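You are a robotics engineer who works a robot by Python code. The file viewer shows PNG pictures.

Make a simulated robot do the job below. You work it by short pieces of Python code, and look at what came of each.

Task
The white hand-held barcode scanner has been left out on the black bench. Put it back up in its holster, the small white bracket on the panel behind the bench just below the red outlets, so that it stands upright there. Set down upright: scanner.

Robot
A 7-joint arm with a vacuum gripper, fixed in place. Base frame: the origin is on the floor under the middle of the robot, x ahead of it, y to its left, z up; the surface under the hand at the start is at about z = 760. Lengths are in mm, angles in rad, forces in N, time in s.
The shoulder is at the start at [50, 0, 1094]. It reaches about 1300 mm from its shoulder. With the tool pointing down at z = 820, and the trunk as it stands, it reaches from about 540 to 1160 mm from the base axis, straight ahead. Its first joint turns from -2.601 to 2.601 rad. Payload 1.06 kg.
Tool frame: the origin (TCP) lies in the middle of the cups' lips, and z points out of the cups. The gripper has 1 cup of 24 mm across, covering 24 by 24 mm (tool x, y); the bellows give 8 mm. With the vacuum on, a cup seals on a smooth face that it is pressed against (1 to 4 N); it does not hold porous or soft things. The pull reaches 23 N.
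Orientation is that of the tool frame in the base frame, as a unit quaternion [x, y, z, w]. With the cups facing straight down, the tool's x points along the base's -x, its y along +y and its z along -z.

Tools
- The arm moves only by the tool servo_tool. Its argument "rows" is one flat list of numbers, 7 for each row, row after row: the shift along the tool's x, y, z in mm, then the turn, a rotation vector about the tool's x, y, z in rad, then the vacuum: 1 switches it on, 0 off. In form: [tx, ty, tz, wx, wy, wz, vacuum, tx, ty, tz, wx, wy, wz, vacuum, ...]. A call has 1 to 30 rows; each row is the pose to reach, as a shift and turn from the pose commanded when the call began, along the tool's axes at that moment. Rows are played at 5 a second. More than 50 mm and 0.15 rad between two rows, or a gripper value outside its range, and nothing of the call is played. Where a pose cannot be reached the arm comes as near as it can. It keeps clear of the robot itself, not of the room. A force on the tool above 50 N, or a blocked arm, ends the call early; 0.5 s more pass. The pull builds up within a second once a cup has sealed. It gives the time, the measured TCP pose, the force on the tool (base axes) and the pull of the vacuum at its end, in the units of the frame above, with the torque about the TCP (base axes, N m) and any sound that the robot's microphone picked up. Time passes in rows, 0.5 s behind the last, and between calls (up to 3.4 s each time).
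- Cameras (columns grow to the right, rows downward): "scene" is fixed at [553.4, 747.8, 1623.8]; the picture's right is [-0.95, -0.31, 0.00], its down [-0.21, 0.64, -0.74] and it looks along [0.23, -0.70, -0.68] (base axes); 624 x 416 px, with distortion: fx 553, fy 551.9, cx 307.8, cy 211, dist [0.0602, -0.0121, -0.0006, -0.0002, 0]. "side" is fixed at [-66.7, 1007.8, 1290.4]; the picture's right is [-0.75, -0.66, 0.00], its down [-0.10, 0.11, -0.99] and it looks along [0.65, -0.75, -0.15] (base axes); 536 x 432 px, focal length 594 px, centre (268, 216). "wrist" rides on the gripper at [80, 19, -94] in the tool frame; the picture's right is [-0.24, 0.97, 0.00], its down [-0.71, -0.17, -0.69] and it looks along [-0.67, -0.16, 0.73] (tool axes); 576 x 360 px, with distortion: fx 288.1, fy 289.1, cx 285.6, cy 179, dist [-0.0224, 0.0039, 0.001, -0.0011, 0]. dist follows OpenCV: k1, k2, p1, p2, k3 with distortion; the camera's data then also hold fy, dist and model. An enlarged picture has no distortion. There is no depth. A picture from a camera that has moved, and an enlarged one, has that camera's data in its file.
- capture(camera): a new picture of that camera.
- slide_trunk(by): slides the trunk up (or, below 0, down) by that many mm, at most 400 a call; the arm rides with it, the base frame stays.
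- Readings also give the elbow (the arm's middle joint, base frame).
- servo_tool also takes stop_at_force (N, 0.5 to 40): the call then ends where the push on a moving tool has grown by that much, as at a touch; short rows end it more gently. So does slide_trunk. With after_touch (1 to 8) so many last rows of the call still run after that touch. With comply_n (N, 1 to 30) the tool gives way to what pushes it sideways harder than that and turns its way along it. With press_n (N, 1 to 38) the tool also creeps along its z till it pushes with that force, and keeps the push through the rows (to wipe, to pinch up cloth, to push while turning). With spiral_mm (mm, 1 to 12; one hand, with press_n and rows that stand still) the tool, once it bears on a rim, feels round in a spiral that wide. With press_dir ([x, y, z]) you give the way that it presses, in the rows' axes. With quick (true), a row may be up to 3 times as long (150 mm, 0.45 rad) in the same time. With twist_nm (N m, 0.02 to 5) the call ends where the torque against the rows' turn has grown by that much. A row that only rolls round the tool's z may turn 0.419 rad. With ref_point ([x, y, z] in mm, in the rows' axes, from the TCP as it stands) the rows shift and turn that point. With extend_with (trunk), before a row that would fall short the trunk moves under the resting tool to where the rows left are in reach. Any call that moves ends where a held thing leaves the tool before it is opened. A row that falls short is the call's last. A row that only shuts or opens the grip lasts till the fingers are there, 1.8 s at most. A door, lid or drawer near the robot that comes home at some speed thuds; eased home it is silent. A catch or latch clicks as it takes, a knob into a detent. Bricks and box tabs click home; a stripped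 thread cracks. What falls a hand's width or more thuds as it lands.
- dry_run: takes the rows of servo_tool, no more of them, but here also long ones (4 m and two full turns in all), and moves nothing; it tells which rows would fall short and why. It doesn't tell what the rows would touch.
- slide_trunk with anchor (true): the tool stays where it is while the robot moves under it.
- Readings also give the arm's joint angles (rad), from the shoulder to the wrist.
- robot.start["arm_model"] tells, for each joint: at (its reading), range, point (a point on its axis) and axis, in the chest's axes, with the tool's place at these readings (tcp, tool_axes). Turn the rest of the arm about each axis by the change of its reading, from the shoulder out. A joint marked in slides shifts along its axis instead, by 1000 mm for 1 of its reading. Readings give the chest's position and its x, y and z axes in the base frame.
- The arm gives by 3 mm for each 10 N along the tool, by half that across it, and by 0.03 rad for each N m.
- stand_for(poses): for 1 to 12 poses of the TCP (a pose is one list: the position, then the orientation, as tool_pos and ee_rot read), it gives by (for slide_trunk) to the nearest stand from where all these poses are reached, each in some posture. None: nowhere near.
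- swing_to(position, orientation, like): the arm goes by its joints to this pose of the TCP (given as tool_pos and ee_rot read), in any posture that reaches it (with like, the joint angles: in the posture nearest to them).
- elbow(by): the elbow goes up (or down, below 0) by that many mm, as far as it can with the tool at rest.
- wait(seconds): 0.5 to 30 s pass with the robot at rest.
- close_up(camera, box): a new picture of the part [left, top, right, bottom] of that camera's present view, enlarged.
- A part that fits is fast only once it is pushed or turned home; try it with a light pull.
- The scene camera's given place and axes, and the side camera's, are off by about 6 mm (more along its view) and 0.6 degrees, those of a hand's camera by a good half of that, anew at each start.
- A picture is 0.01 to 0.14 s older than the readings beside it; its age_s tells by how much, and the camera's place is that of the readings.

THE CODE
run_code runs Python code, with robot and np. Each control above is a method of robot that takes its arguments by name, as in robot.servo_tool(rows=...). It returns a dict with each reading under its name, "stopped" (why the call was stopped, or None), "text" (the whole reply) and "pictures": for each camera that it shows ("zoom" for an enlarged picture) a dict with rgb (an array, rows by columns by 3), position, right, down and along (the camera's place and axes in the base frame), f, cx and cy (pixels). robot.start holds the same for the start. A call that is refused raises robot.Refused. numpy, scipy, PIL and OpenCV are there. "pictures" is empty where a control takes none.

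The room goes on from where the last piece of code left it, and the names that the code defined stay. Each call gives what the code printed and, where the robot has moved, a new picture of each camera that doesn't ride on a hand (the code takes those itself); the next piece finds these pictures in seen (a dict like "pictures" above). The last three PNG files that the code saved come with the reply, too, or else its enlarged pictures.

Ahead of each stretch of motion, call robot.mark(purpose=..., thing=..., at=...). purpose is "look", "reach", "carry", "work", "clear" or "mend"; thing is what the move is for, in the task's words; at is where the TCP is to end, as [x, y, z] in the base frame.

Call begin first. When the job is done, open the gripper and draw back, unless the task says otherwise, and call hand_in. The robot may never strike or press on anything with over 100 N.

Request:
begin()

```text
The code runs in /workdir/runs/start0.
clock: 0.0
tool_pos: [922.6, 179.6, 1241.8]
ee_rot: [0.0, 1.0, 0.0, 0.0]
contact_force: [0.4, 0.4, -0.6]
moment: [0.02, 0.0, -0.02]
pull: 0.1
joint angles: [-0.204, 1.936, 0.257, 0.216, 0.0, -1.936, 0.204]
elbow: [829.3, 162.7, 1398.3]
trunk travel left (down, up): [-589.0, 121.0]
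chest position: [0.4, 0.9, 1094.2]
chest axes: [[1.0, 0.0, 0.0], [0.0, 1.0, -0.0001], [0.0, 0.0001, 1.0]]
at 0 s; pictures: scene, side
```

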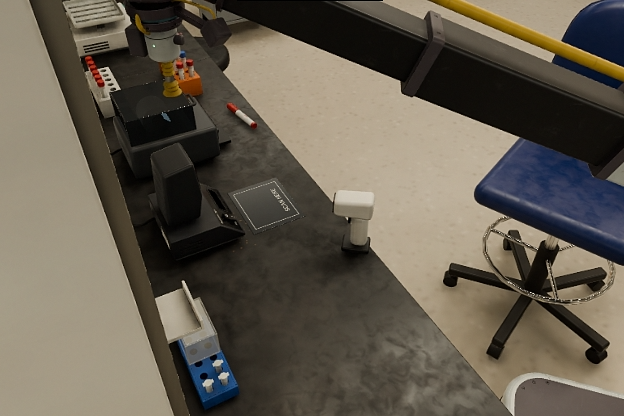

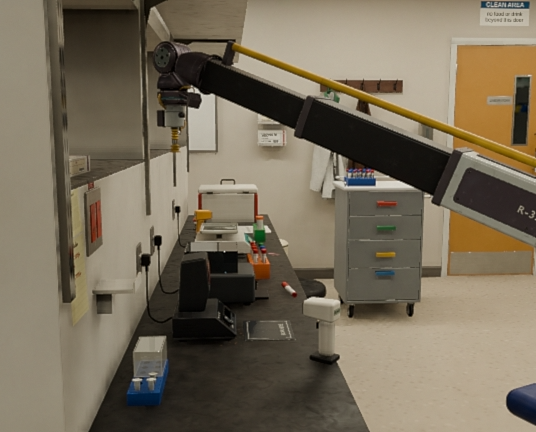

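```python
from PIL import Image
import json
print({k:v for k,v in robot.start.items() if k not in('pictures','text')})
def save(p,n,scale=1):
    im=Image.fromarray(p['rgb'])
    if scale!=1: im=im.resize((int(im.width*scale),int(im.height*scale)),Image.LANCZOS)
    im.save(n)
w=robot.capture(camera='wrist')['pictures']['wrist']
print({k:v for k,v in w.items() if k!='rgb'})
save(w,'w.png',2)
a=robot.close_up(camera='scene',box=[305,175,405,270])['pictures']['zoom']; save(a,'a.png')
print({k:v for k,v in a.items() if k!='rgb'},a['rgb'].shape)
b=robot.close_up(camera='side',box=[275,280,370,375])['pictures']['zoom']; save(b,'b.png')
print({k:v for k,v in b.items() if k!='rgb'},b['rgb'].shape)
```

```text
{'stopped': None, 'clock': 0.0, 'tool_pos': [922.6, 179.6, 1241.8], 'ee_rot': [0.0, 1.0, 0.0, 0.0], 'contact_force': [0.4, 0.4, -0.6], 'moment': [0.02, 0.0, -0.02], 'pull': 0.1, 'joint angles': [-0.204, 1.936, 0.257, 0.216, 0.0, -1.936, 0.204], 'elbow': [829.3, 162.7, 1398.3], 'trunk travel left (down, up)': [-589.0, 121.0], 'chest position': [0.4, 0.9, 1094.2], 'chest axes': [[1.0, 0.0, 0.0], [0.0, 1.0, -0.0001], [0.0, 0.0001, 1.0]], 'arm_model': {'at': [-0.20385, 1.93574, 0.25639, 0.2166, 0.0, -1.93574, 0.20385], 'range': [[-2.56563, 2.56563], [0.66323, 2.40855], [0.0, 0.31416], [0.0, 0.31416], [-2.86234, 2.86234], [-2.00713, 2.00713], [-3.00197, 3.00197]], 'point': [[50.0, -0.1, -129.9], [49.9, -0.1, 0.1], [613.8, 116.5, 220.1], [830.3, 161.3, 304.6], [830.3, 161.3, 304.6], [921.7, 180.2, 340.3], [921.7, 180.2, 275.3]], 'axis': [[0.0, 0.0001, -1.0], [0.2025, -0.9793, -0.0001], [0.9148, 0.1892, 0.357], [0.9148, 0.1892, 0.357], [0.9148, 0.1892, 0.357], [0.2025, -0.9793, -0.0001], [0.0001, 0.0001, -1.0]], 'slides': [False, False, True, True, False, False, False], 'tcp': [921.7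, 180.2, 147.3], 'tool_axes': [[-1.0, 0.0, -0.0001], [0.0, 1.0, 0.0001], [0.0001, 0.0001, -1.0]]}}
{'position': array([ 843. ,  198.6, 1334.2]), 'right': array([ 2.356e-01,  9.719e-01, -7.000e-04]), 'down': array([ 0.708 , -0.1712,  0.6851]), 'along': array([ 0.6657, -0.1619, -0.7284]), 'f': 288.1, 'cx': 285.6, 'cy': 179.0, 'fy': 289.1, 'dist': array([-0.0224,  0.0039,  0.001 , -0.0011,  0.    ]), 'model': 'radial', 'age_s': 0.021}
{'position': array([ 553.4,  747.8, 1623.8]), 'right': array([-0.9518, -0.3068,  0.    ]), 'down': array([-0.2073,  0.643 , -0.7373]), 'along': array([ 0.2262, -0.7017, -0.6756]), 'f': 2405.1, 'cx': 107.0, 'cy': 156.8, 'age_s': 0.077} (414, 624, 3)
{'position': array([ -66.7, 1007.8, 1290.4]), 'right': array([-0.7537, -0.6572,  0.    ]), 'down': array([-0.0984,  0.1129, -0.9887]), 'along': array([ 0.6498, -0.7452, -0.1497]), 'f': 2698.7, 'cx': 20.2, 'cy': -291.0, 'age_s': 0.072} (432, 536, 3)
at 0 s; pictures: w.png, a.png, b.png
```

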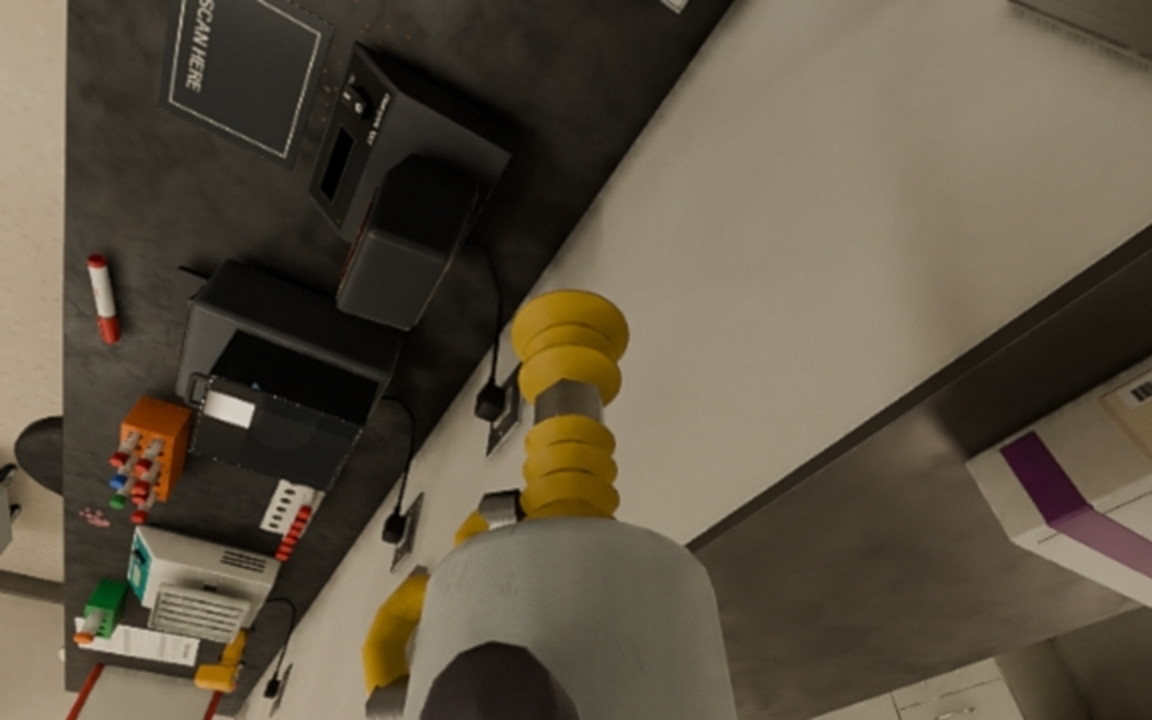

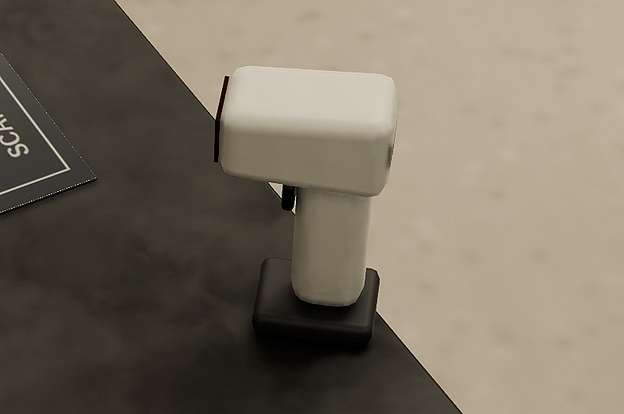

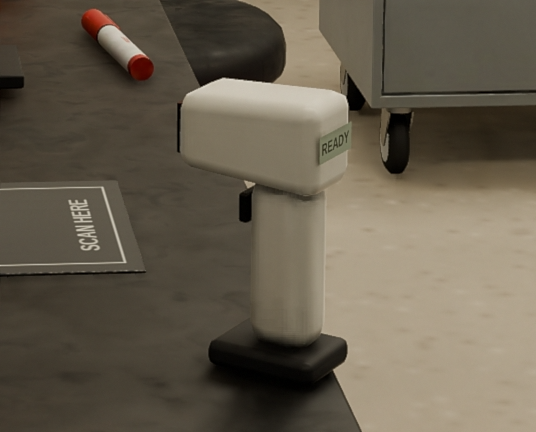

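```python
c=robot.close_up(camera='scene',box=[135,265,245,365])['pictures']['zoom']; save(c,'c.png',1.5)
d=robot.close_up(camera='side',box=[70,250,160,330])['pictures']['zoom']; save(d,'d.png',1.5)
e=robot.close_up(camera='side',box=[20,100,240,330])['pictures']['zoom']; save(e,'e.png',1.5)
for p in (c,d,e): print({k:v for k,v in p.items() if k!='rgb'},p['rgb'].shape)
```

```text
{'position': array([ 553.4,  747.8, 1623.8]), 'right': array([-0.9518, -0.3068,  0.    ]), 'down': array([-0.2073,  0.643 , -0.7373]), 'along': array([ 0.2262, -0.7017, -0.6756]), 'f': 2294.4, 'cx': 797.7, 'cy': -223.3, 'age_s': 0.077} (414, 624, 3)
{'position': array([ -66.7, 1007.8, 1290.4]), 'right': array([-0.7537, -0.6572,  0.    ]), 'down': array([-0.0984,  0.1129, -0.9887]), 'along': array([ 0.6498, -0.7452, -0.1497]), 'f': 3204.7, 'cx': 1094.2, 'cy': -183.6, 'age_s': 0.072} (432, 536, 3)
{'position': array([ -66.7, 1007.8, 1290.4]), 'right': array([-0.7537, -0.6572,  0.    ]), 'down': array([-0.0984,  0.1129, -0.9887]), 'along': array([ 0.6498, -0.7452, -0.1497]), 'f': 1114.7, 'cx': 503.4, 'cy': 217.9, 'age_s': 0.072} (432, 536, 3)
at 0 s; pictures: c.png, d.png, e.png
```

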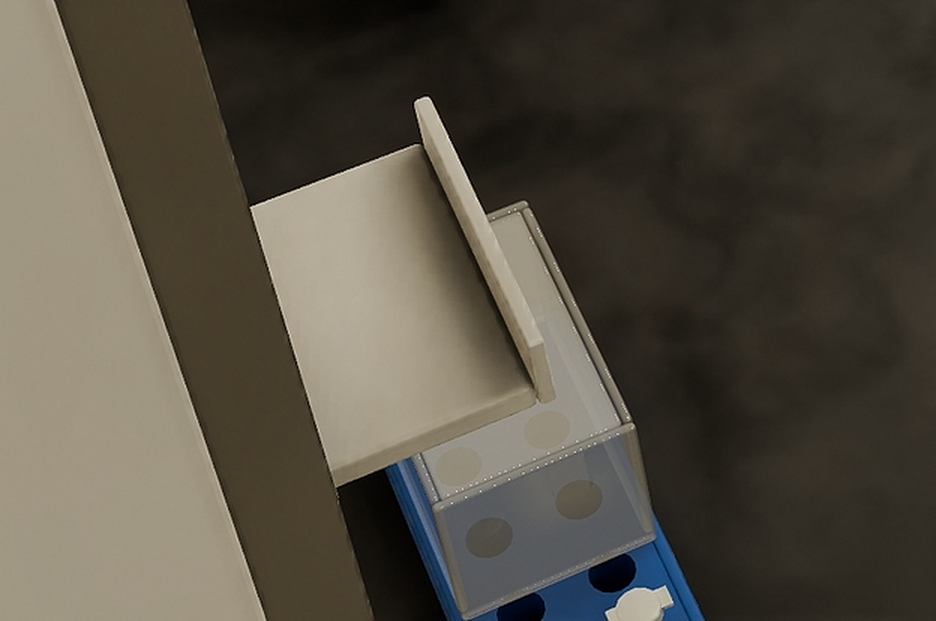

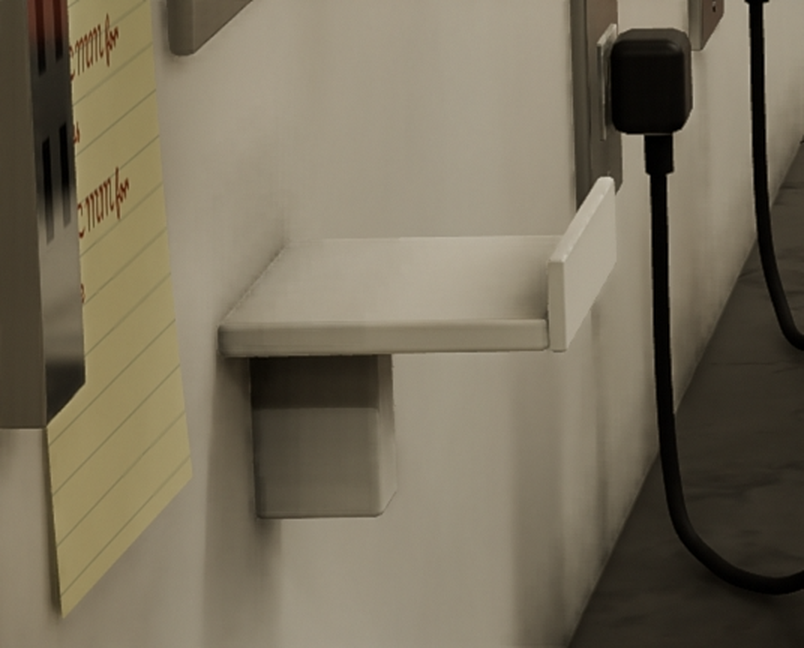

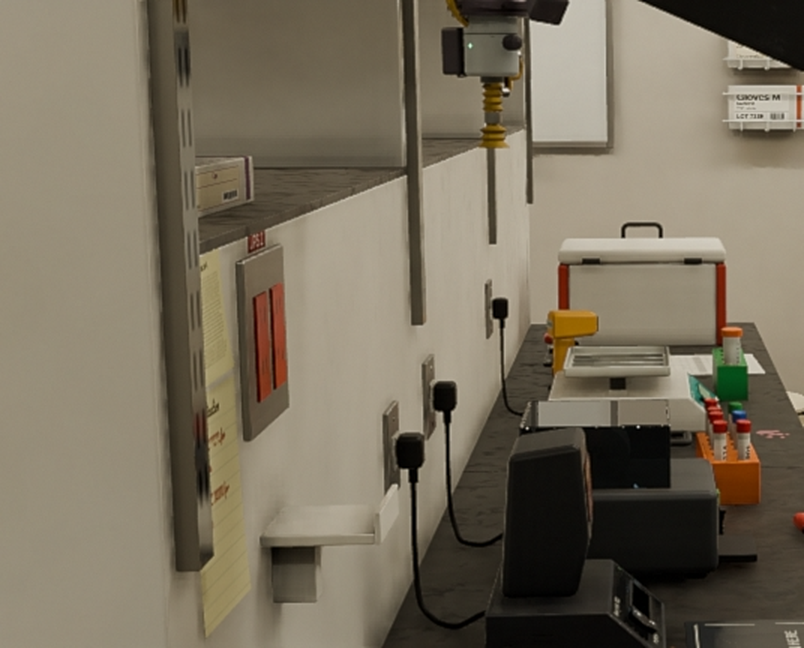

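```python
import cv2
def ray(p,u,v,s=1):
    u=(u+0.5)/s-0.5; v=(v+0.5)/s-0.5
    K=np.array([[p['f'],0,p['cx']],[0,p.get('fy',p['f']),p['cy']],[0,0,1.]])
    if 'dist' in p and p['dist'] is not None:
        x,y=cv2.undistortPoints(np.array([[[u,v]]],float),K,np.array(p['dist'],float))[0,0]
    else:
        x=(u-K[0,2])/K[0,0]; y=(v-K[1,2])/K[1,1]
    dvec=np.array(p['right'])*x+np.array(p['down'])*y+np.array(p['along'])
    return np.array(p['position'],float),dvec/np.linalg.norm(dvec)
def tri(*rays):
    A=np.zeros((3,3));B=np.zeros(3)
    for o,dv in rays:
        M=np.eye(3)-np.outer(dv,dv);A+=M;B+=M@o
    X=np.linalg.solve(A,B)
    return X.round(1),[round(float(np.linalg.norm(np.cross(X-o,dv))),1) for o,dv in rays]
def onz(r,z):
    o,dv=r; return (o+dv*(z-o[2])/dv[2]).round(1)
def proj(p,X,s=1):
    X=np.array(X,float)-np.array(p['position'])
    c=np.array([X@p['right'],X@p['down'],X@p['along']])
    K=np.array([[p['f'],0,p['cx']],[0,p.get('fy',p['f']),p['cy']],[0,0,1.]])
    uv=cv2.projectPoints(c.reshape(1,1,3),np.zeros(3),np.zeros(3),K,np.array(p.get('dist',np.zeros(5)),float))[0][0,0]
    return (uv+0.5)*s-0.5
print('lip top far',tri(ray(c,423,99,1.5),ray(d,605,178,1.5)))
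print('lip top near',tri(ray(c,536,344,1.5),ray(d,557,261,1.5)))
print('lip bottom near',tri(ray(c,547,401,1.5),ray(d,558,351,1.5)))
print('shelf top near at lip',tri(ray(c,532,386,1.5),ray(d,547,320,1.5)))
print('shelf far at lip scene', [onz(ray(c,420,145,1.5),z) for z in (950,960,970)])
for z in (950,960,965,970):
    print(z,'side: near wall',onz(ray(d,221,323,1.5),z),'far wall',onz(ray(d,288,240,1.5),z),'near lip',onz(ray(d,547,320,1.5),z))
print('scanner: window top near corner',tri(ray(a,216,120),ray(b,179,104)))
print('scanner: window bottom near corner',tri(ray(a,215,162),ray(b,178,152)))
print('trigger bottom',tri(ray(a,288,210),ray(b,245,222)))
print('foot corner',tri(ray(a,370,345),ray(b,314,385)))
print('foot corner',tri(ray(a,254,333),ray(b,210,362)))
print('top center',tri(ray(a,310,97),ray(b,265,92)))
print(robot.start['pictures'].keys())
S0=robot.start['pictures']
print('tcp', proj(S0['scene'],[922.6,179.6,1241.8]),proj(S0['side'],[922.6,179.6,1241.8]))
f=robot.close_up(camera='scene',box=[120,10,225,115])['pictures']['zoom']; save(f,'f.png',1.5)
g=robot.close_up(camera='side',box=[130,80,220,165])['pictures']['zoom']; save(g,'g.png',1.5)
print('tcp', proj(f,[922.6,179.6,1241.8],1.5),proj(g,[922.6,179.6,1241.8],1.5))
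h=robot.close_up(camera='side',box=[20,0,280,200])['pictures']['zoom']; save(h,'h.png',1.5)
```

```text
lip top far (array([ 888.9,  301.6, 1001.4]), [0.6, 0.6])
lip top near (array([ 832.7,  357.3, 1001.4]), [0.7, 0.7])
lip bottom near (array([833.1, 357.4, 979.9]), [0.8, 0.8])
shelf top near at lip (array([834.8, 359.1, 987.3]), [0.7, 0.7])
shelf far at lip scene [array([910.2, 277.9, 950. ]), array([904.9, 284.9, 960. ]), array([899.6, 291.8, 970. ])]
950 side: near wall [1007.1  337.6  950. ] far wall [1067.   278.1  950. ] near lip [945.6 280.3 950. ]
960 side: near wall [975.5 357.3 960. ] far wall [1033.7  299.5  960. ] near lip [915.9 301.6 960. ]
965 side: near wall [959.7 367.2 965. ] far wall [1017.1  310.2  965. ] near lip [901.  312.3 965. ]
970 side: near wall [944. 377. 970.] far wall [1000.4  321.   970. ] near lip [886.1 323.  970. ]
scanner: window top near corner (array([762.5, -68.1, 877.2]), [0.5, 0.5])
scanner: window bottom near corner (array([761.8, -66.8, 851.8]), [0.5, 0.5])
trigger bottom (array([727.8, -80. , 818.3]), [0.4, 0.4])
foot corner (array([680. , -75. , 743.9]), [0.9, 0.9])
foot corner (array([737.4, -64.1, 744.5]), [0.4, 0.4])
top center (array([722.2, -87.3, 886.9]), [1.1, 1.1])
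dict_keys(['scene', 'wrist', 'side'])
tcp [174.65138665  90.73036052] [173.70744053 149.12393693]
tcp [478.89571268 475.71428598] [392.52378615 527.26509561]
at 0 s; pictures: f.png, g.png, h.png
```

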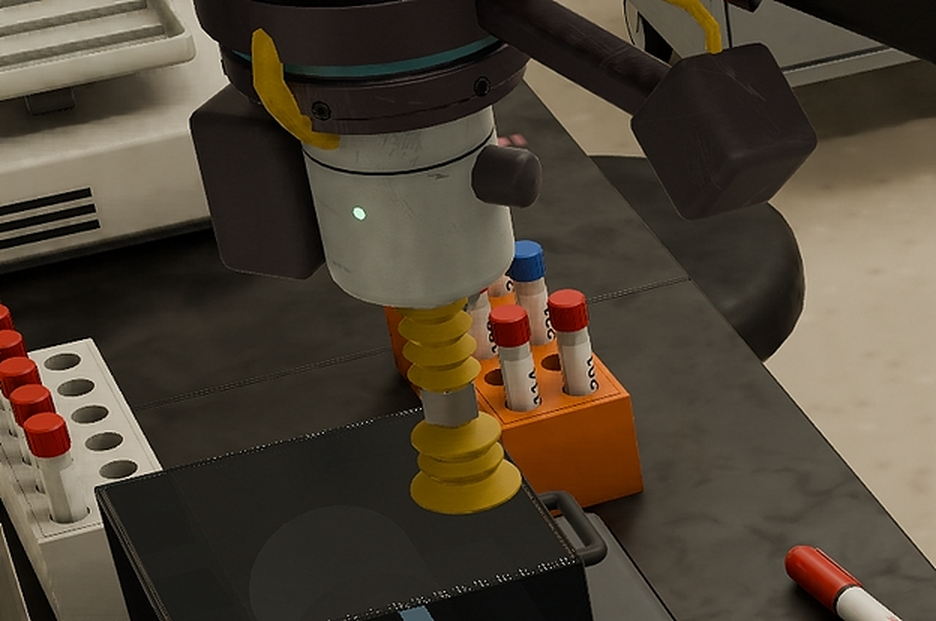

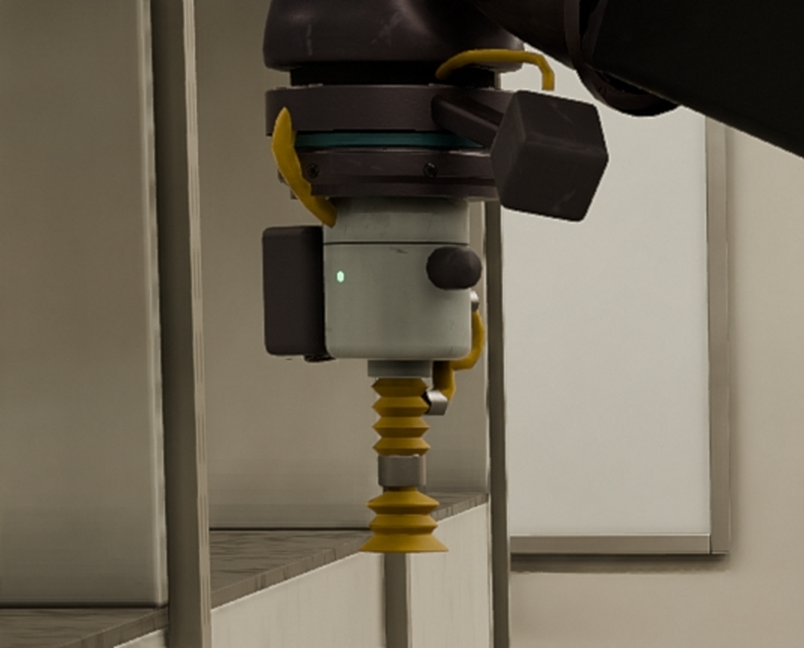

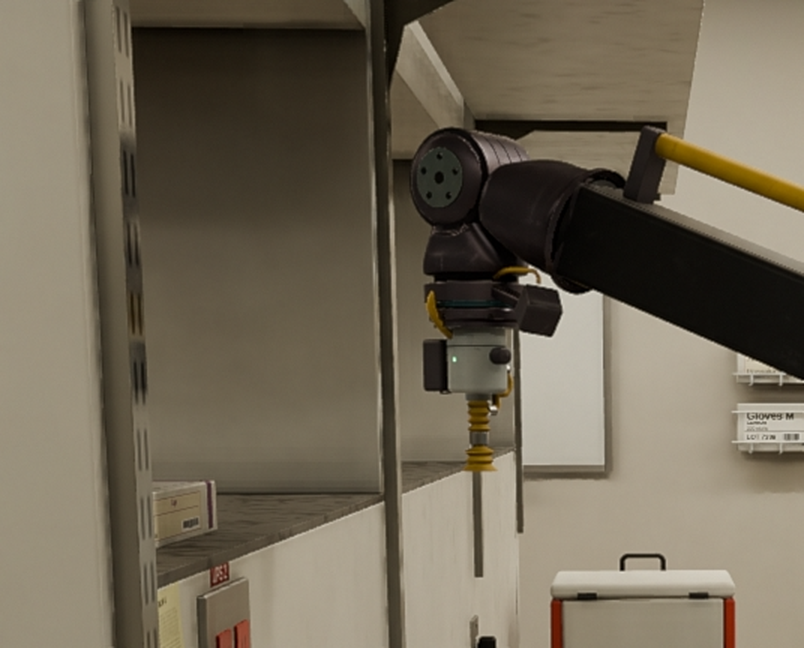

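```python
m1=robot.close_up(camera='scene',box=[215,165,315,245])['pictures']['zoom']; save(m1,'m1.png',1.5)
m2=robot.close_up(camera='side',box=[225,290,315,360])['pictures']['zoom']; save(m2,'m2.png',1.5)
m3=robot.close_up(camera='wrist',box=[20,0,200,110])['pictures']['zoom']; save(m3,'m3.png',1.5)
```

```text
at 0 s; pictures: m1.png, m2.png, m3.png
```

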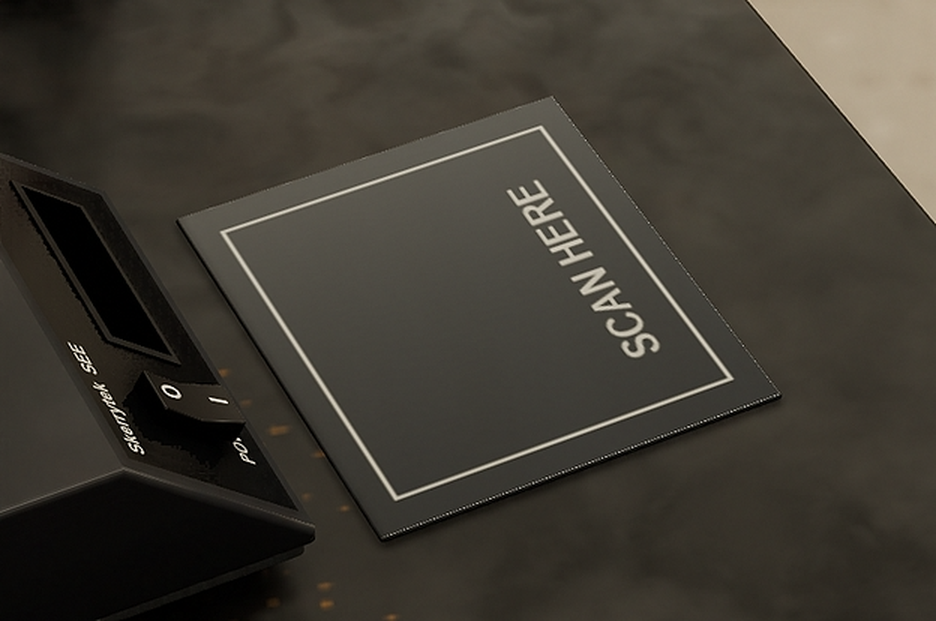

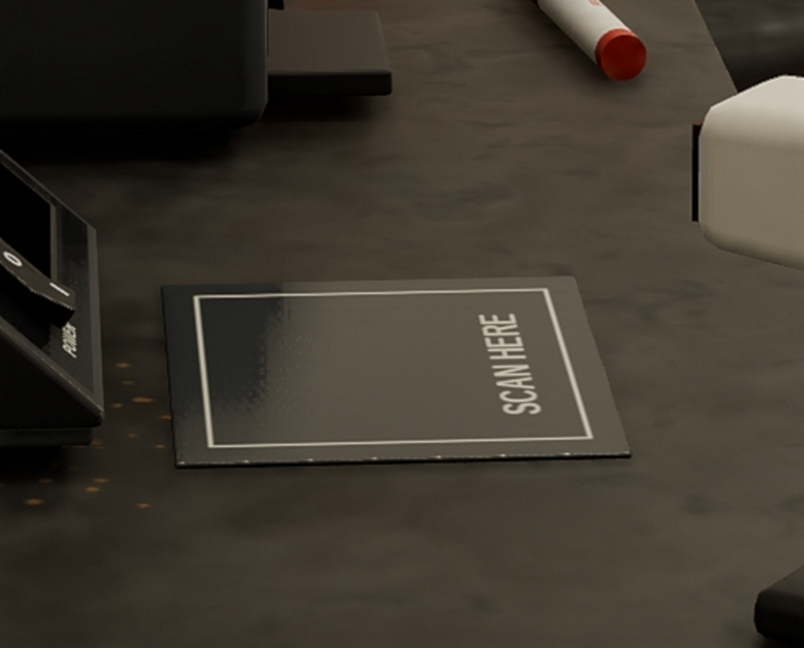

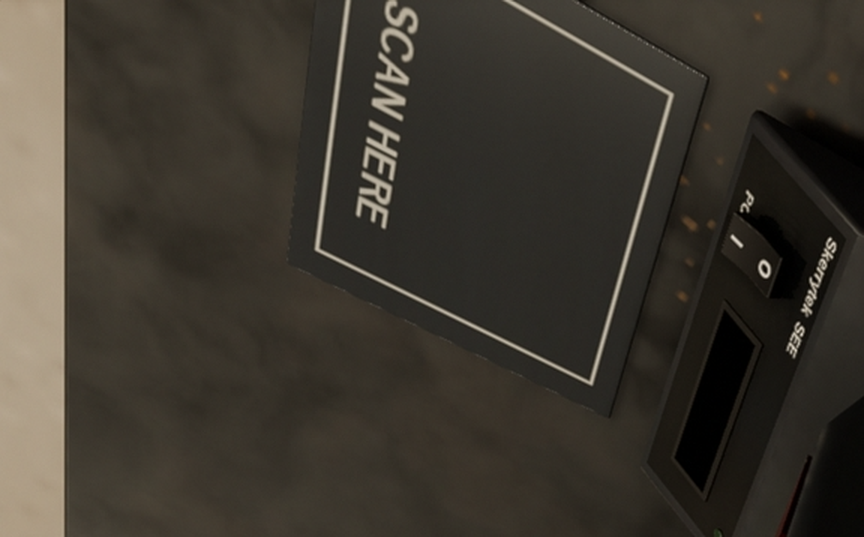

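```python
n1=robot.close_up(camera='wrist',box=[20,180,140,280])['pictures']['zoom']; save(n1,'n1.png',1.5)
n2=robot.close_up(camera='side',box=[215,205,305,285])['pictures']['zoom']; save(n2,'n2.png',1.5)
n3=robot.close_up(camera='wrist',box=[235,130,335,200])['pictures']['zoom']; save(n3,'n3.png',1.5)
print(proj(n3,[922.6,179.6,1241.8],1.5))
```

```text
[442.9320966  310.21955699]
at 0 s; pictures: n1.png, n2.png, n3.png
```

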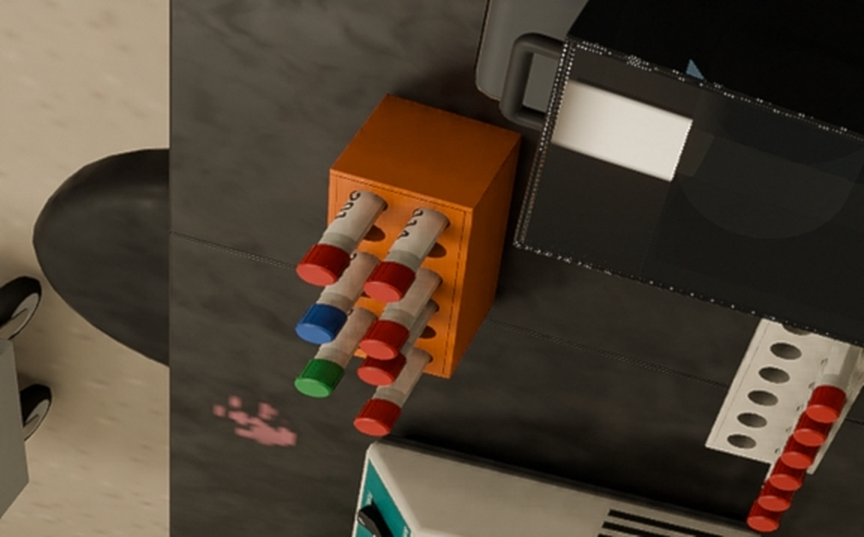

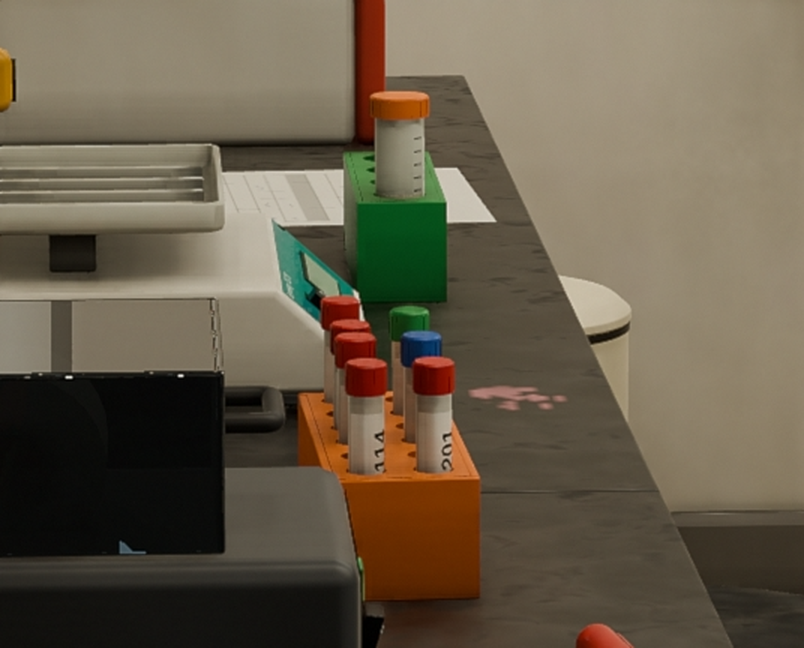

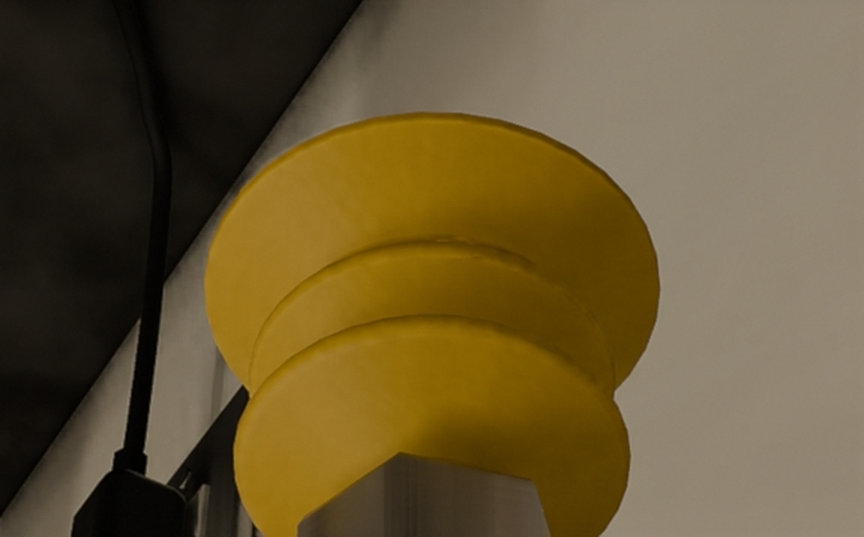

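```python
from scipy.spatial.transform import Rotation as R
from scipy.optimize import least_squares
def camR(p):
    M=np.array([p['right'],p['down'],p['along']],float).T
    U,_,Vt=np.linalg.svd(M); return U@Vt
def corr(p,e):
    M=camR(p); q=dict(p); M2=M@R.from_rotvec(e[3:]).as_matrix()
    q['position']=np.array(p['position'],float)+M@e[:3]
    q['right'],q['down'],q['along']=M2.T
    return q
# obs: name -> list of (cam, pic, u, v, scale)
obs={
'matA':[('scene',m1,542,127,1.5),('side',m2,546,289,1.5),('wrist',m3,317.5,249,1.5)],
'matB':[('scene',m1,223,232,1.5),('side',m2,196,297,1.5),('wrist',m3,592,384,1.5)],
'matC':[('scene',m1,396,498,1.5),('side',m2,210,446,1.5),('wrist',m3,672,94,1.5)],
'matD':[('scene',m1,731,379,1.5),('side',m2,590,437,1.5)],
'capR1':[('scene',f,567,298,1.5),('side',n2,433,361,1.5),('wrist',n1,317,272,1.5)],
'capR2':[('scene',f,509,313,1.5),('side',n2,366,363,1.5),('wrist',n1,385,290,1.5)],
'capB':[('scene',f,524,248,1.5),('side',n2,421,335,1.5),('wrist',n1,316,331,1.5)],
'capG':[('side',n2,409,311,1.5),('wrist',n1,314,385,1.5)],
'rackT':[('scene',f,630,393,1.5),('side',n2,480,478,1.5),('wrist',n1,330,170,1.5)],
'rackB':[('scene',f,642,490,1.5),('side',n2,479,597,1.5),('wrist',n1,387,95,1.5)],
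'lipF':[('scene',c,423,99,1.5),('side',d,605,178,1.5)],
'lipN':[('scene',c,536,344,1.5),('side',d,557,261,1.5)],
'lipNB':[('scene',c,547,401,1.5),('side',d,558,351,1.5)],
'shelfN':[('scene',c,532,386,1.5),('side',d,547,320,1.5)],
'winT':[('scene',a,216,120,1),('side',b,179,104,1)],
'winB':[('scene',a,215,162,1),('side',b,178,152,1)],
}
known=[([922.6,179.6,1241.8],[('scene',f,466,485,1.5),('side',g,404,551,1.5),('wrist',n3,433,293,1.5)])]
CI={'scene':0,'side':1,'wrist':2}
def ba(extra=None):
    names=list(obs)
    X0=np.array([tri(*[ray(p,u,v,s) for _,p,u,v,s in obs[n]])[0] for n in names])
    def res(x):
        E=x[:18].reshape(3,6); P=dict(zip(names,x[18:].reshape(-1,3))); r=[]
        for i,k in enumerate((1,1,0.55)):
            r+=list(E[i]/(k*np.array([3.5,3.5,6,.006,.006,.006])))
        for X,ol in [(P[n],obs[n]) for n in names]+known:
            for cam,p,u,v,s in ol:
                q=corr(p,E[CI[cam]])
                dist=np.linalg.norm(np.array(X)-q['position'])
                sig=max(1.2,0.4*p['f']*s/dist)
                r+=list((proj(q,X,s)-[u,v])/sig)
        for k in 'BCD': r.append((P['mat'+k][2]-P['matA'][2])/0.3)
        r.append((P['lipF'][2]-P['lipN'][2])/0.5)
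        r.append((P['matA'][2]-P['rackB'][2]-2)/1.0)
        if extra: r+=extra(P)
        return np.array(r)
    sol=least_squares(res,np.r_[np.zeros(18),X0.ravel()],x_scale=np.r_[np.tile([1,1,1,.001,.001,.001],3),np.ones(X0.size)])
    cov=np.linalg.inv(sol.jac.T@sol.jac); sd=np.sqrt(np.diag(cov))[18:].reshape(-1,3)
    E=sol.x[:18].reshape(3,6); P=dict(zip(names,sol.x[18:].reshape(-1,3)))
    print('cost',sol.cost,len(sol.fun),'max',np.abs(sol.fun).max()); print(E.round(4))
    for n,s_ in zip(names,sd): print(n,P[n].round(1),s_.round(1))
    return E,P
np.set_printoptions(suppress=True)
E,P=ba()
def cr(cam,p,u,v,s=1): return ray(corr(p,E[CI[cam]]),u,v,s)
print('top center',tri(cr('scene',a,310,97),cr('side',b,265,92)))
print('foot',tri(cr('scene',a,370,345),cr('side',b,314,385)),tri(cr('scene',a,254,333),cr('side',b,210,362)))
z=P['shelfN'][2]
print('wall',onz(cr('side',d,221,323,1.5),z),onz(cr('side',d,288,240,1.5),z))
```

```text
cost 9.344373531281121 109 max 1.5839105642822189
[[-0.0223  0.8142 -9.5035 -0.0006  0.0049  0.0078]
 [-1.0867 -1.1489  5.1099  0.0051 -0.0018 -0.0027]
 [ 0.1988  0.7606  0.2236 -0.0015  0.0029 -0.002 ]]
matA [ 945.  -224.   763.9] [1.7 2.5 2.3]
matB [1021.9 -147.   763.8] [1.8 2.1 2.3]
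matC [927.7 -52.9 763.9] [1.6 1.7 2.3]
matD [ 851.2 -129.9  763.9] [1.6 2.1 2.3]
capR1 [1317.8 -550.4  865.8] [3.9 5.2 2.5]
capR2 [1338.9 -529.3  865.1] [3.9 5.1 2.5]
capB [1362.  -591.8  865.4] [4.3 5.7 2.6]
capG [1405.4 -632.1  865.1] [5.1 6.6 2.7]
rackT [1294.5 -555.6  815.8] [3.7 5.2 2.7]
rackB [1295.  -555.4  761.8] [3.5 4.8 2.6]
lipF [ 882.1  308.8 1010.8] [1.  1.  1.1]
lipN [ 826.5  364.2 1010.6] [1.1 1.1 1.1]
lipNB [827.  364.2 989.3] [1.1 1.2 1.3]
shelfN [828.7 365.9 996.6] [1.1 1.2 1.2]
winT [751.7 -49.1 893.6] [1.5 1.9 1.9]
winB [751.  -47.7 868.7] [1.5 1.9 2. ]
top center (array([711.8, -67.2, 903.4]), [0.6, 0.6])
foot (array([670.2, -54.3, 763.7]), [1.1, 1.1]) (array([726.9, -44.4, 763.9]), [0.5, 0.5])
wall [882.  416.6 996.6] [936.  363.7 996.6]
at 0 s; pictures: none, as the robot has not moved
```

```python
a2=robot.close_up(camera='scene',box=[320,186,390,258])['pictures']['zoom']; save(a2,'a2.png',2)
b2=robot.close_up(camera='side',box=[290,293,355,367])['pictures']['zoom']; save(b2,'b2.png',2)
o2=robot.close_up(camera='side',box=[50,160,140,265])['pictures']['zoom']; save(o2,'o2.png',2)
```

```text
at 0 s; pictures: a2.png, b2.png, o2.png
```

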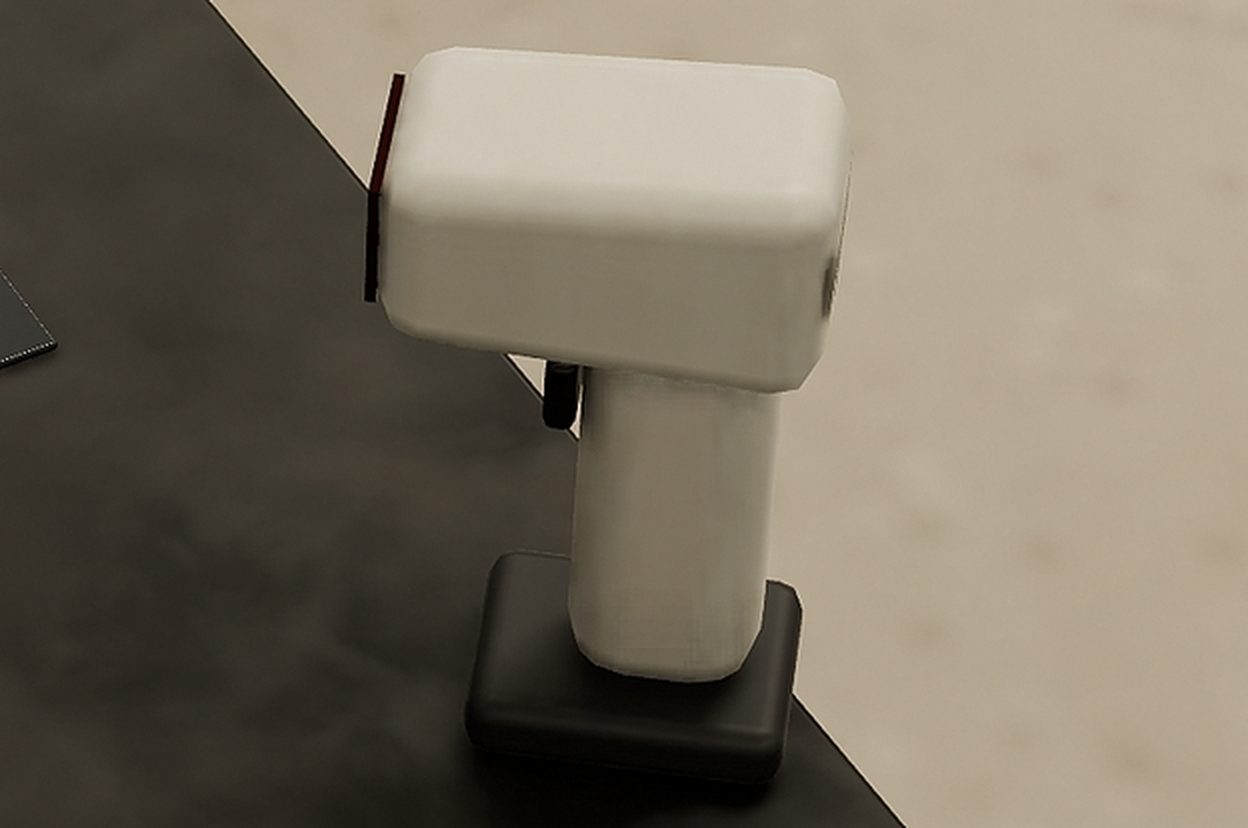

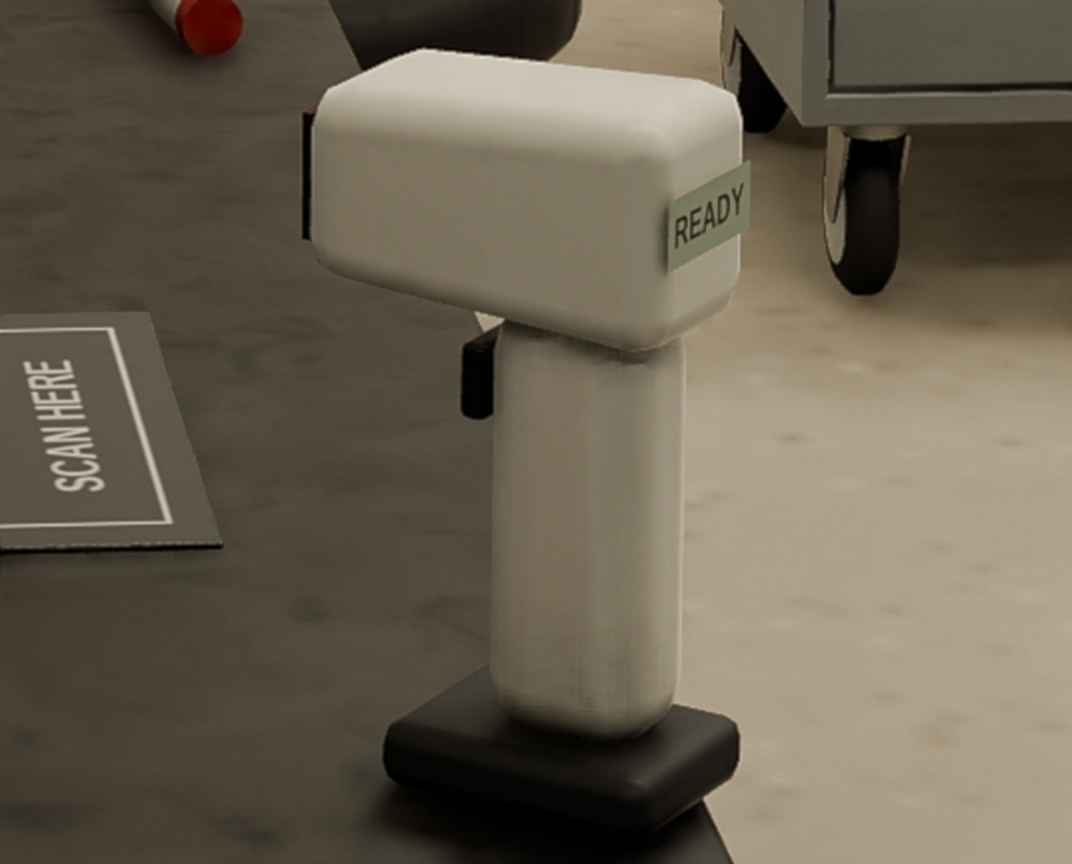

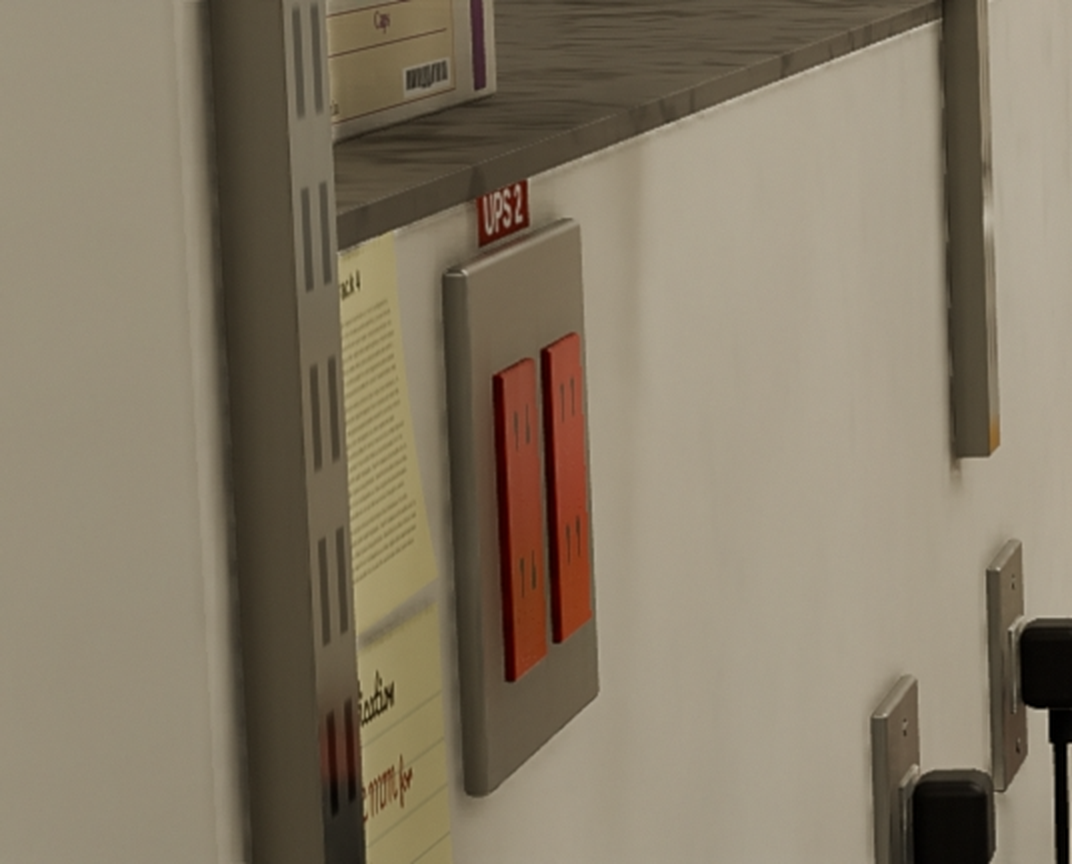

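```python
from scipy.spatial import ConvexHull
def sil_res(q,s,C,r,pts):
    uv=np.array([proj(q,X,s) for X in C]); dist=np.mean([(X-q['position'])@q['along'] for X in C]); k=q['f']*s/dist
    hull=uv[ConvexHull(uv).vertices]
    out=[]
    for pt in np.array(pts,float):
        best=1e9
        for A,B in zip(hull,np.roll(hull,-1,0)):
            t=np.clip((pt-A)@(B-A)/((B-A)@(B-A)),0,1); best=min(best,np.linalg.norm(pt-A-t*(B-A)))
        if cv2.pointPolygonTest(hull.astype(np.float32),tuple(map(float,pt)),False)>0: best=-best
        out.append(best/k-r)
    return out
def model(x):
    cx,cy,yaw,L,Wb,Wf,ztb,ztf,zbb,zbf,r,fo,FL,FW,fz0,fz1,fr=x
    u=np.array([np.cos(yaw),np.sin(yaw),0]);v=np.array([-u[1],u[0],0]);c0=np.array([cx,cy,0]);ez=np.array([0,0,1.])
    H=[c0+u*sx*(L/2-r)+v*sy*(W/2-r)+ez*z for sx,W,zs in((-1,Wb,(ztb-r,zbb+r)),(1,Wf,(ztf-r,zbf+r))) for sy in(-1,1) for z in zs]
    F=[c0+u*(fo+sx*(FL/2-fr))+v*sy*(FW/2-fr)+ez*z for sx in(-1,1) for sy in(-1,1) for z in(fz0+fr,fz1-fr)]
    return np.array(H),r,np.array(F),fr
sils=[('scene',a2,2,[(456,46),(630,57),(806,69),(424,57),(835,81),(410,78),(384,230),(381,295),(391,324),(417,337),(520,355),(773,392),(800,388),(820,356),(848,125)],
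  [(508,551),(550,553),(490,572),(478,645),(466,715),(470,740),(780,581),(796,589),(802,612),(793,695),(780,765),(620,765)]),
 ('side',b2,2,[(423,48),(560,63),(700,79),(736,96),(742,130),(739,270),(729,300),(665,345),(635,350),(500,316),(345,277),(318,260),(311,235),(313,125),(329,88),(375,67)],
  [(384,745),(387,726),(430,700),(480,670),(690,707),(730,716),(740,740),(735,770),(700,797),(386,772),(400,783),(520,808)])]
def fit_sc():
    def res(x):
        H,r,F,fr=model(x);o=[]
        for cam,p,s,hp,fp in sils:
            q=corr(p,E[CI[cam]]); o+=sil_res(q,s,H,r,hp)
            if fp: o+=sil_res(q,s,F,fr,fp)
        return np.array(o)
    x0=[712,-67,.2,76,44,44,904,903,858,862,7,-10,60,45,762,776,4]
    sol=least_squares(res,x0,x_scale=[1,1,.02]+[1]*14)
    print(dict(zip('cx,cy,yaw,L,Wb,Wf,ztb,ztf,zbb,zbf,r,fo,FL,FW,fz0,fz1,fr'.split(','),sol.x.round(3).tolist())),np.sqrt(np.mean(sol.fun**2)))
    return sol.x
sc=fit_sc()
nn=np.array([1,1,0])/2**.5; tt=np.array([1,-1,0])/2**.5
def onn(r,n0):
    o,dv=r; X=o+dv*(n0-o@nn)/(dv@nn); return np.array([X@nn,X@tt,X[2]]).round(1)
def ont(r,t0):
    o,dv=r; X=o+dv*(t0-o@tt)/(dv@tt); return np.array([X@nn,X@tt,X[2]]).round(1)
for k in('lipF','lipN','shelfN'): print(k,P[k]@nn,P[k]@tt)
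print('wall',np.array([882,416.6,0])@nn,np.array([936,363.7,0])@nn)
print('plate near top wall',onn(cr('side',o2,443,272,2),918.6),'bottom',onn(cr('side',o2,466,794,2),918.6))
print('plate front',ont(cr('side',o2,466,268,2),328),ont(cr('side',o2,580,221,2),405),'red',ont(cr('side',o2,503,375,2),340),ont(cr('side',o2,516,680,2),340))
print('sill',ont(cr('side',o2,503,155,2),366),ont(cr('side',o2,503,187,2),366))
print('near rail',onn(cr('side',d,0,428,1.5),918.6),onn(cr('side',e,178,570,1.5),918.6),'far rail',onn(cr('side',o2,955,457,2),918.6))
print('top of niche',onn(cr('side',h,365,27,1.5),918.6),'shelf',onn(cr('side',h,475,120,1.5),918.6))
```

```text
{'cx': 712.261, 'cy': -68.583, 'yaw': 0.13, 'L': 78.062, 'Wb': 41.757, 'Wf': 43.612, 'ztb': 906.193, 'ztf': 901.78, 'zbb': 858.865, 'zbf': 862.809, 'r': 7.29, 'fo': -10.052, 'FL': 59.319, 'FW': 45.738, 'fz0': 762.948, 'fz1': 775.642, 'fr': 4.422} 0.21802548277531822
lipF 842.0940021273352 405.4165383800491
lipN 841.9161601026607 326.87739783136897
shelfN 844.6685372512482 327.2540162412447
wall 918.2488660488506 919.0266835081557
plate near top wall [ 918.6  294.  1180. ] bottom [ 918.6  294.6 1067. ]
plate front [ 921.8  328.  1177.3] [ 913.3  405.  1180.2] red [ 917.5  340.  1152.1] [ 917.4  340.  1083.2]
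sill [ 921.5  366.  1198.9] [ 921.8  366.  1191.7]
near rail [ 918.6  149.6 1025.4] [ 918.6  137.7 1029.9] far rail [ 918.6 1055.3 1029.9]
top of niche [ 918.6 1011.4 1627.3] shelf [ 918.6 2134.1 1708.5]
at 0 s; pictures: none, as the robot has not moved
```

```python
cmdP=np.array([922.6,179.6,1241.8]); cmdR=R.from_quat([0,1,0,0])
DOWN=R.from_quat([0,1,0,0])
def mkrows(poses,vac):
    rows=[]
    for i,(p_,r_) in enumerate(poses):
        rows+=list(cmdR.inv().apply(np.array(p_)-cmdP))+list((cmdR.inv()*r_).as_rotvec())+[vac[i] if hasattr(vac,'__len__') else vac]
    return [float(x) for x in rows]
def ease(n,k=0.3):
    t=np.linspace(0,1,2001); v=np.sin(np.pi/2*np.clip(np.minimum(t,1-t)/k,0,1)); s=np.cumsum(v); s=(s-s[0])/(s[-1]-s[0])
    return np.interp(np.arange(1,n+1)/n,t,s)
def line(p1,r1,n):
    rv=(r1*cmdR.inv()).as_rotvec()
    return [(cmdP+(np.array(p1)-cmdP)*s,R.from_rotvec(rv*s)*cmdR) for s in ease(n)]
def go(poses,vac,**kw):
    global cmdP,cmdR,last
    last=robot.servo_tool(rows=mkrows(poses,vac),**kw)
    if last['stopped']:
        cmdP=np.array(last['tool_pos']); cmdR=R.from_quat(last['ee_rot'])
    else: cmdP,cmdR=np.array(poses[-1][0]),poses[-1][1]
    print(last['text']); return last
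def grasp_of(sc,slope=0.066):
    u=np.array([np.cos(sc[2]),np.sin(sc[2]),0]);v=np.array([-u[1],u[0],0])
    G=np.array([sc[0],sc[1],(sc[6]+sc[7])/2+5*slope])-5*u
    T=R.from_rotvec(v*slope)
    return G,T*R.from_euler('z',22,degrees=True)*DOWN,T.apply([0,0,1])
G,RG,NG=grasp_of(sc); print(G,NG)
poses=line(G+NG*40,RG,13)
print(robot.dry_run(rows=mkrows(poses,0))['text'])
PL=nn*877+tt*371+[0,0,1139]; RP=R.from_euler('z',-np.pi/4-sc[2])*RG
print(robot.stand_for(poses=[list(G)+list(RG.as_quat()),list(PL)+list(RP.as_quat()),list(PL+[0,0,45])+list(RP.as_quat())])['text'])
print(np.linalg.norm(np.diff([cmdP]+[p_[0] for p_ in poses],axis=0),axis=1).round())
```

```text
[707.30315513 -69.23288823 904.31627532] [0.06539259 0.0085725  0.99782279]
every row is in reach
by: 100.0
[ 9. 25. 37. 43. 43. 43. 43. 43. 43. 43. 36. 24.  9.]
at 0 s; pictures: scene, side
```

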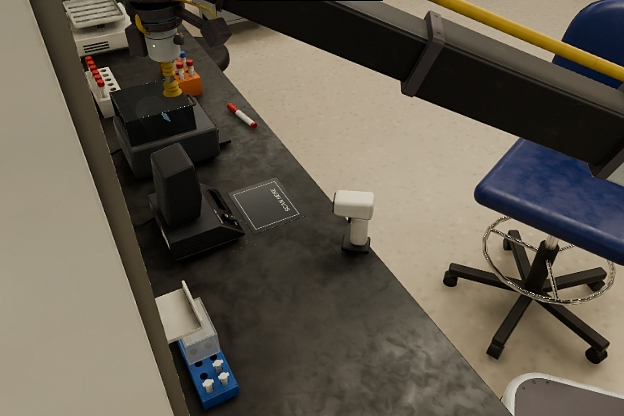

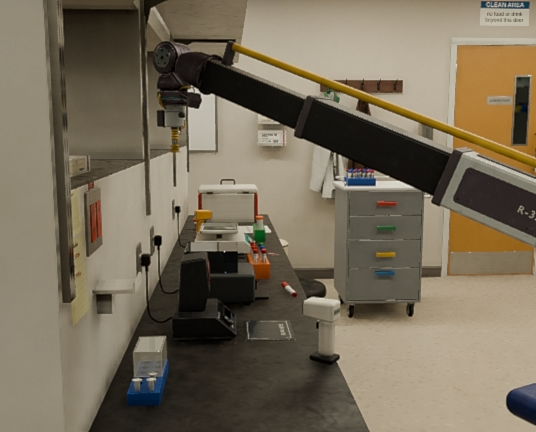

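```python
route=[(G+NG*40,RG),(G-NG*5,RG),(G+[0,0,100],RG),(PL-nn*90+[0,0,45],RP),(PL+[0,0,45],RP),(PL-[0,0,8],RP),(PL+[0,0,40],RP),(PL-nn*130+[0,0,50],RP)]
print(robot.dry_run(rows=mkrows(route,0))['text'])
for p_,r_ in route: print(p_.round(),robot.stand_for(poses=[list(p_)+list(r_.as_quat())])['text'])
```

```text
every row is in reach
[710. -69. 944.] by: 0.0
[707. -69. 899.] by: 0.0
[ 707.  -69. 1004.] by: 0.0
[ 819.  294. 1184.] by: 0.0
[ 882.  358. 1184.] by: 100.0
[ 882.  358. 1131.] by: 100.0
[ 882.  358. 1179.] by: 100.0
[ 791.  266. 1189.] by: 0.0
at 0 s; pictures: scene, side
```

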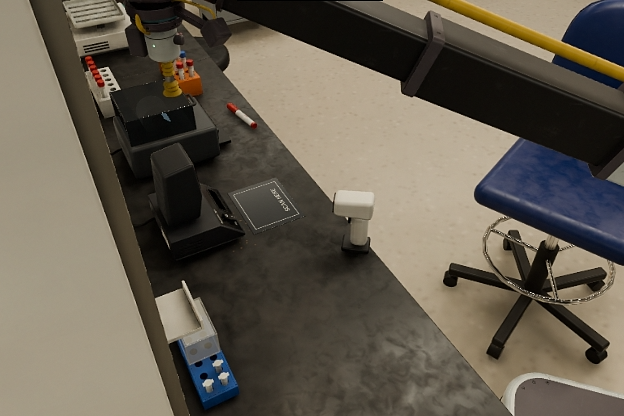

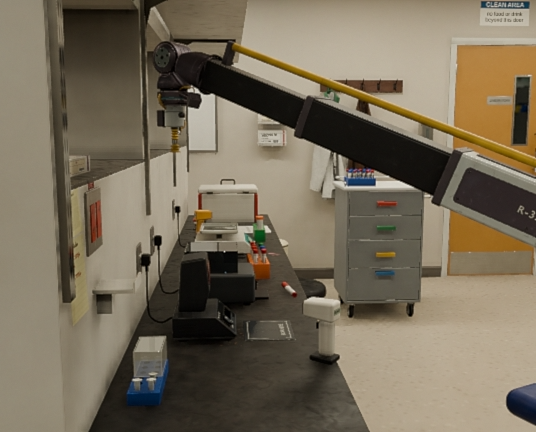

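```python
robot.mark(purpose='reach',thing='barcode scanner',at=[float(x) for x in G])
go(poses,0)
w2=robot.close_up(camera='wrist',box=[190,20,390,190])['pictures']['zoom']; save(w2,'w2.png',2)
a3=robot.close_up(camera='scene',box=[310,150,400,230])['pictures']['zoom']; save(a3,'a3.png',1.5)
b3=robot.close_up(camera='side',box=[285,255,365,330])['pictures']['zoom']; save(b3,'b3.png',1.5)
T2=np.array(last['tool_pos'])
print(proj(corr(a3,E[0]),T2,1.5),proj(corr(b3,E[1]),T2,1.5),proj(corr(w2,E[2]),T2,2),proj(corr(w2,E[2]),G,2))
```

```text
clock: 3.0
tool_pos: [709.4, -68.4, 945.8]
ee_rot: [-0.192, 0.981, 0.004, -0.03]
contact_force: [-0.1, 0.1, -0.1]
moment: [0.02, -0.03, 0.01]
pull: 0.0
joint angles: [0.099, 1.634, 0.115, 0.08, -0.01, -1.696, -0.487]
elbow: [623.7, -57.8, 1131.5]
joints allow a turn about the tool's z of: [3.491, -2.443]
trunk travel left (down, up): [-589.0, 121.0]
chest position: [0.3, 0.8, 1094.2]
chest axes: [[1.0, 0.0, 0.0], [0.0, 1.0, 0.0], [0.0, 0.0, 1.0]]
[486.44465629 236.74794446] [385.48828129 237.20747523] [556.63972016 620.57332348] [550.51084938 410.28594989]
at 3 s; pictures: scene, side, w2.png, a3.png, b3.png
```

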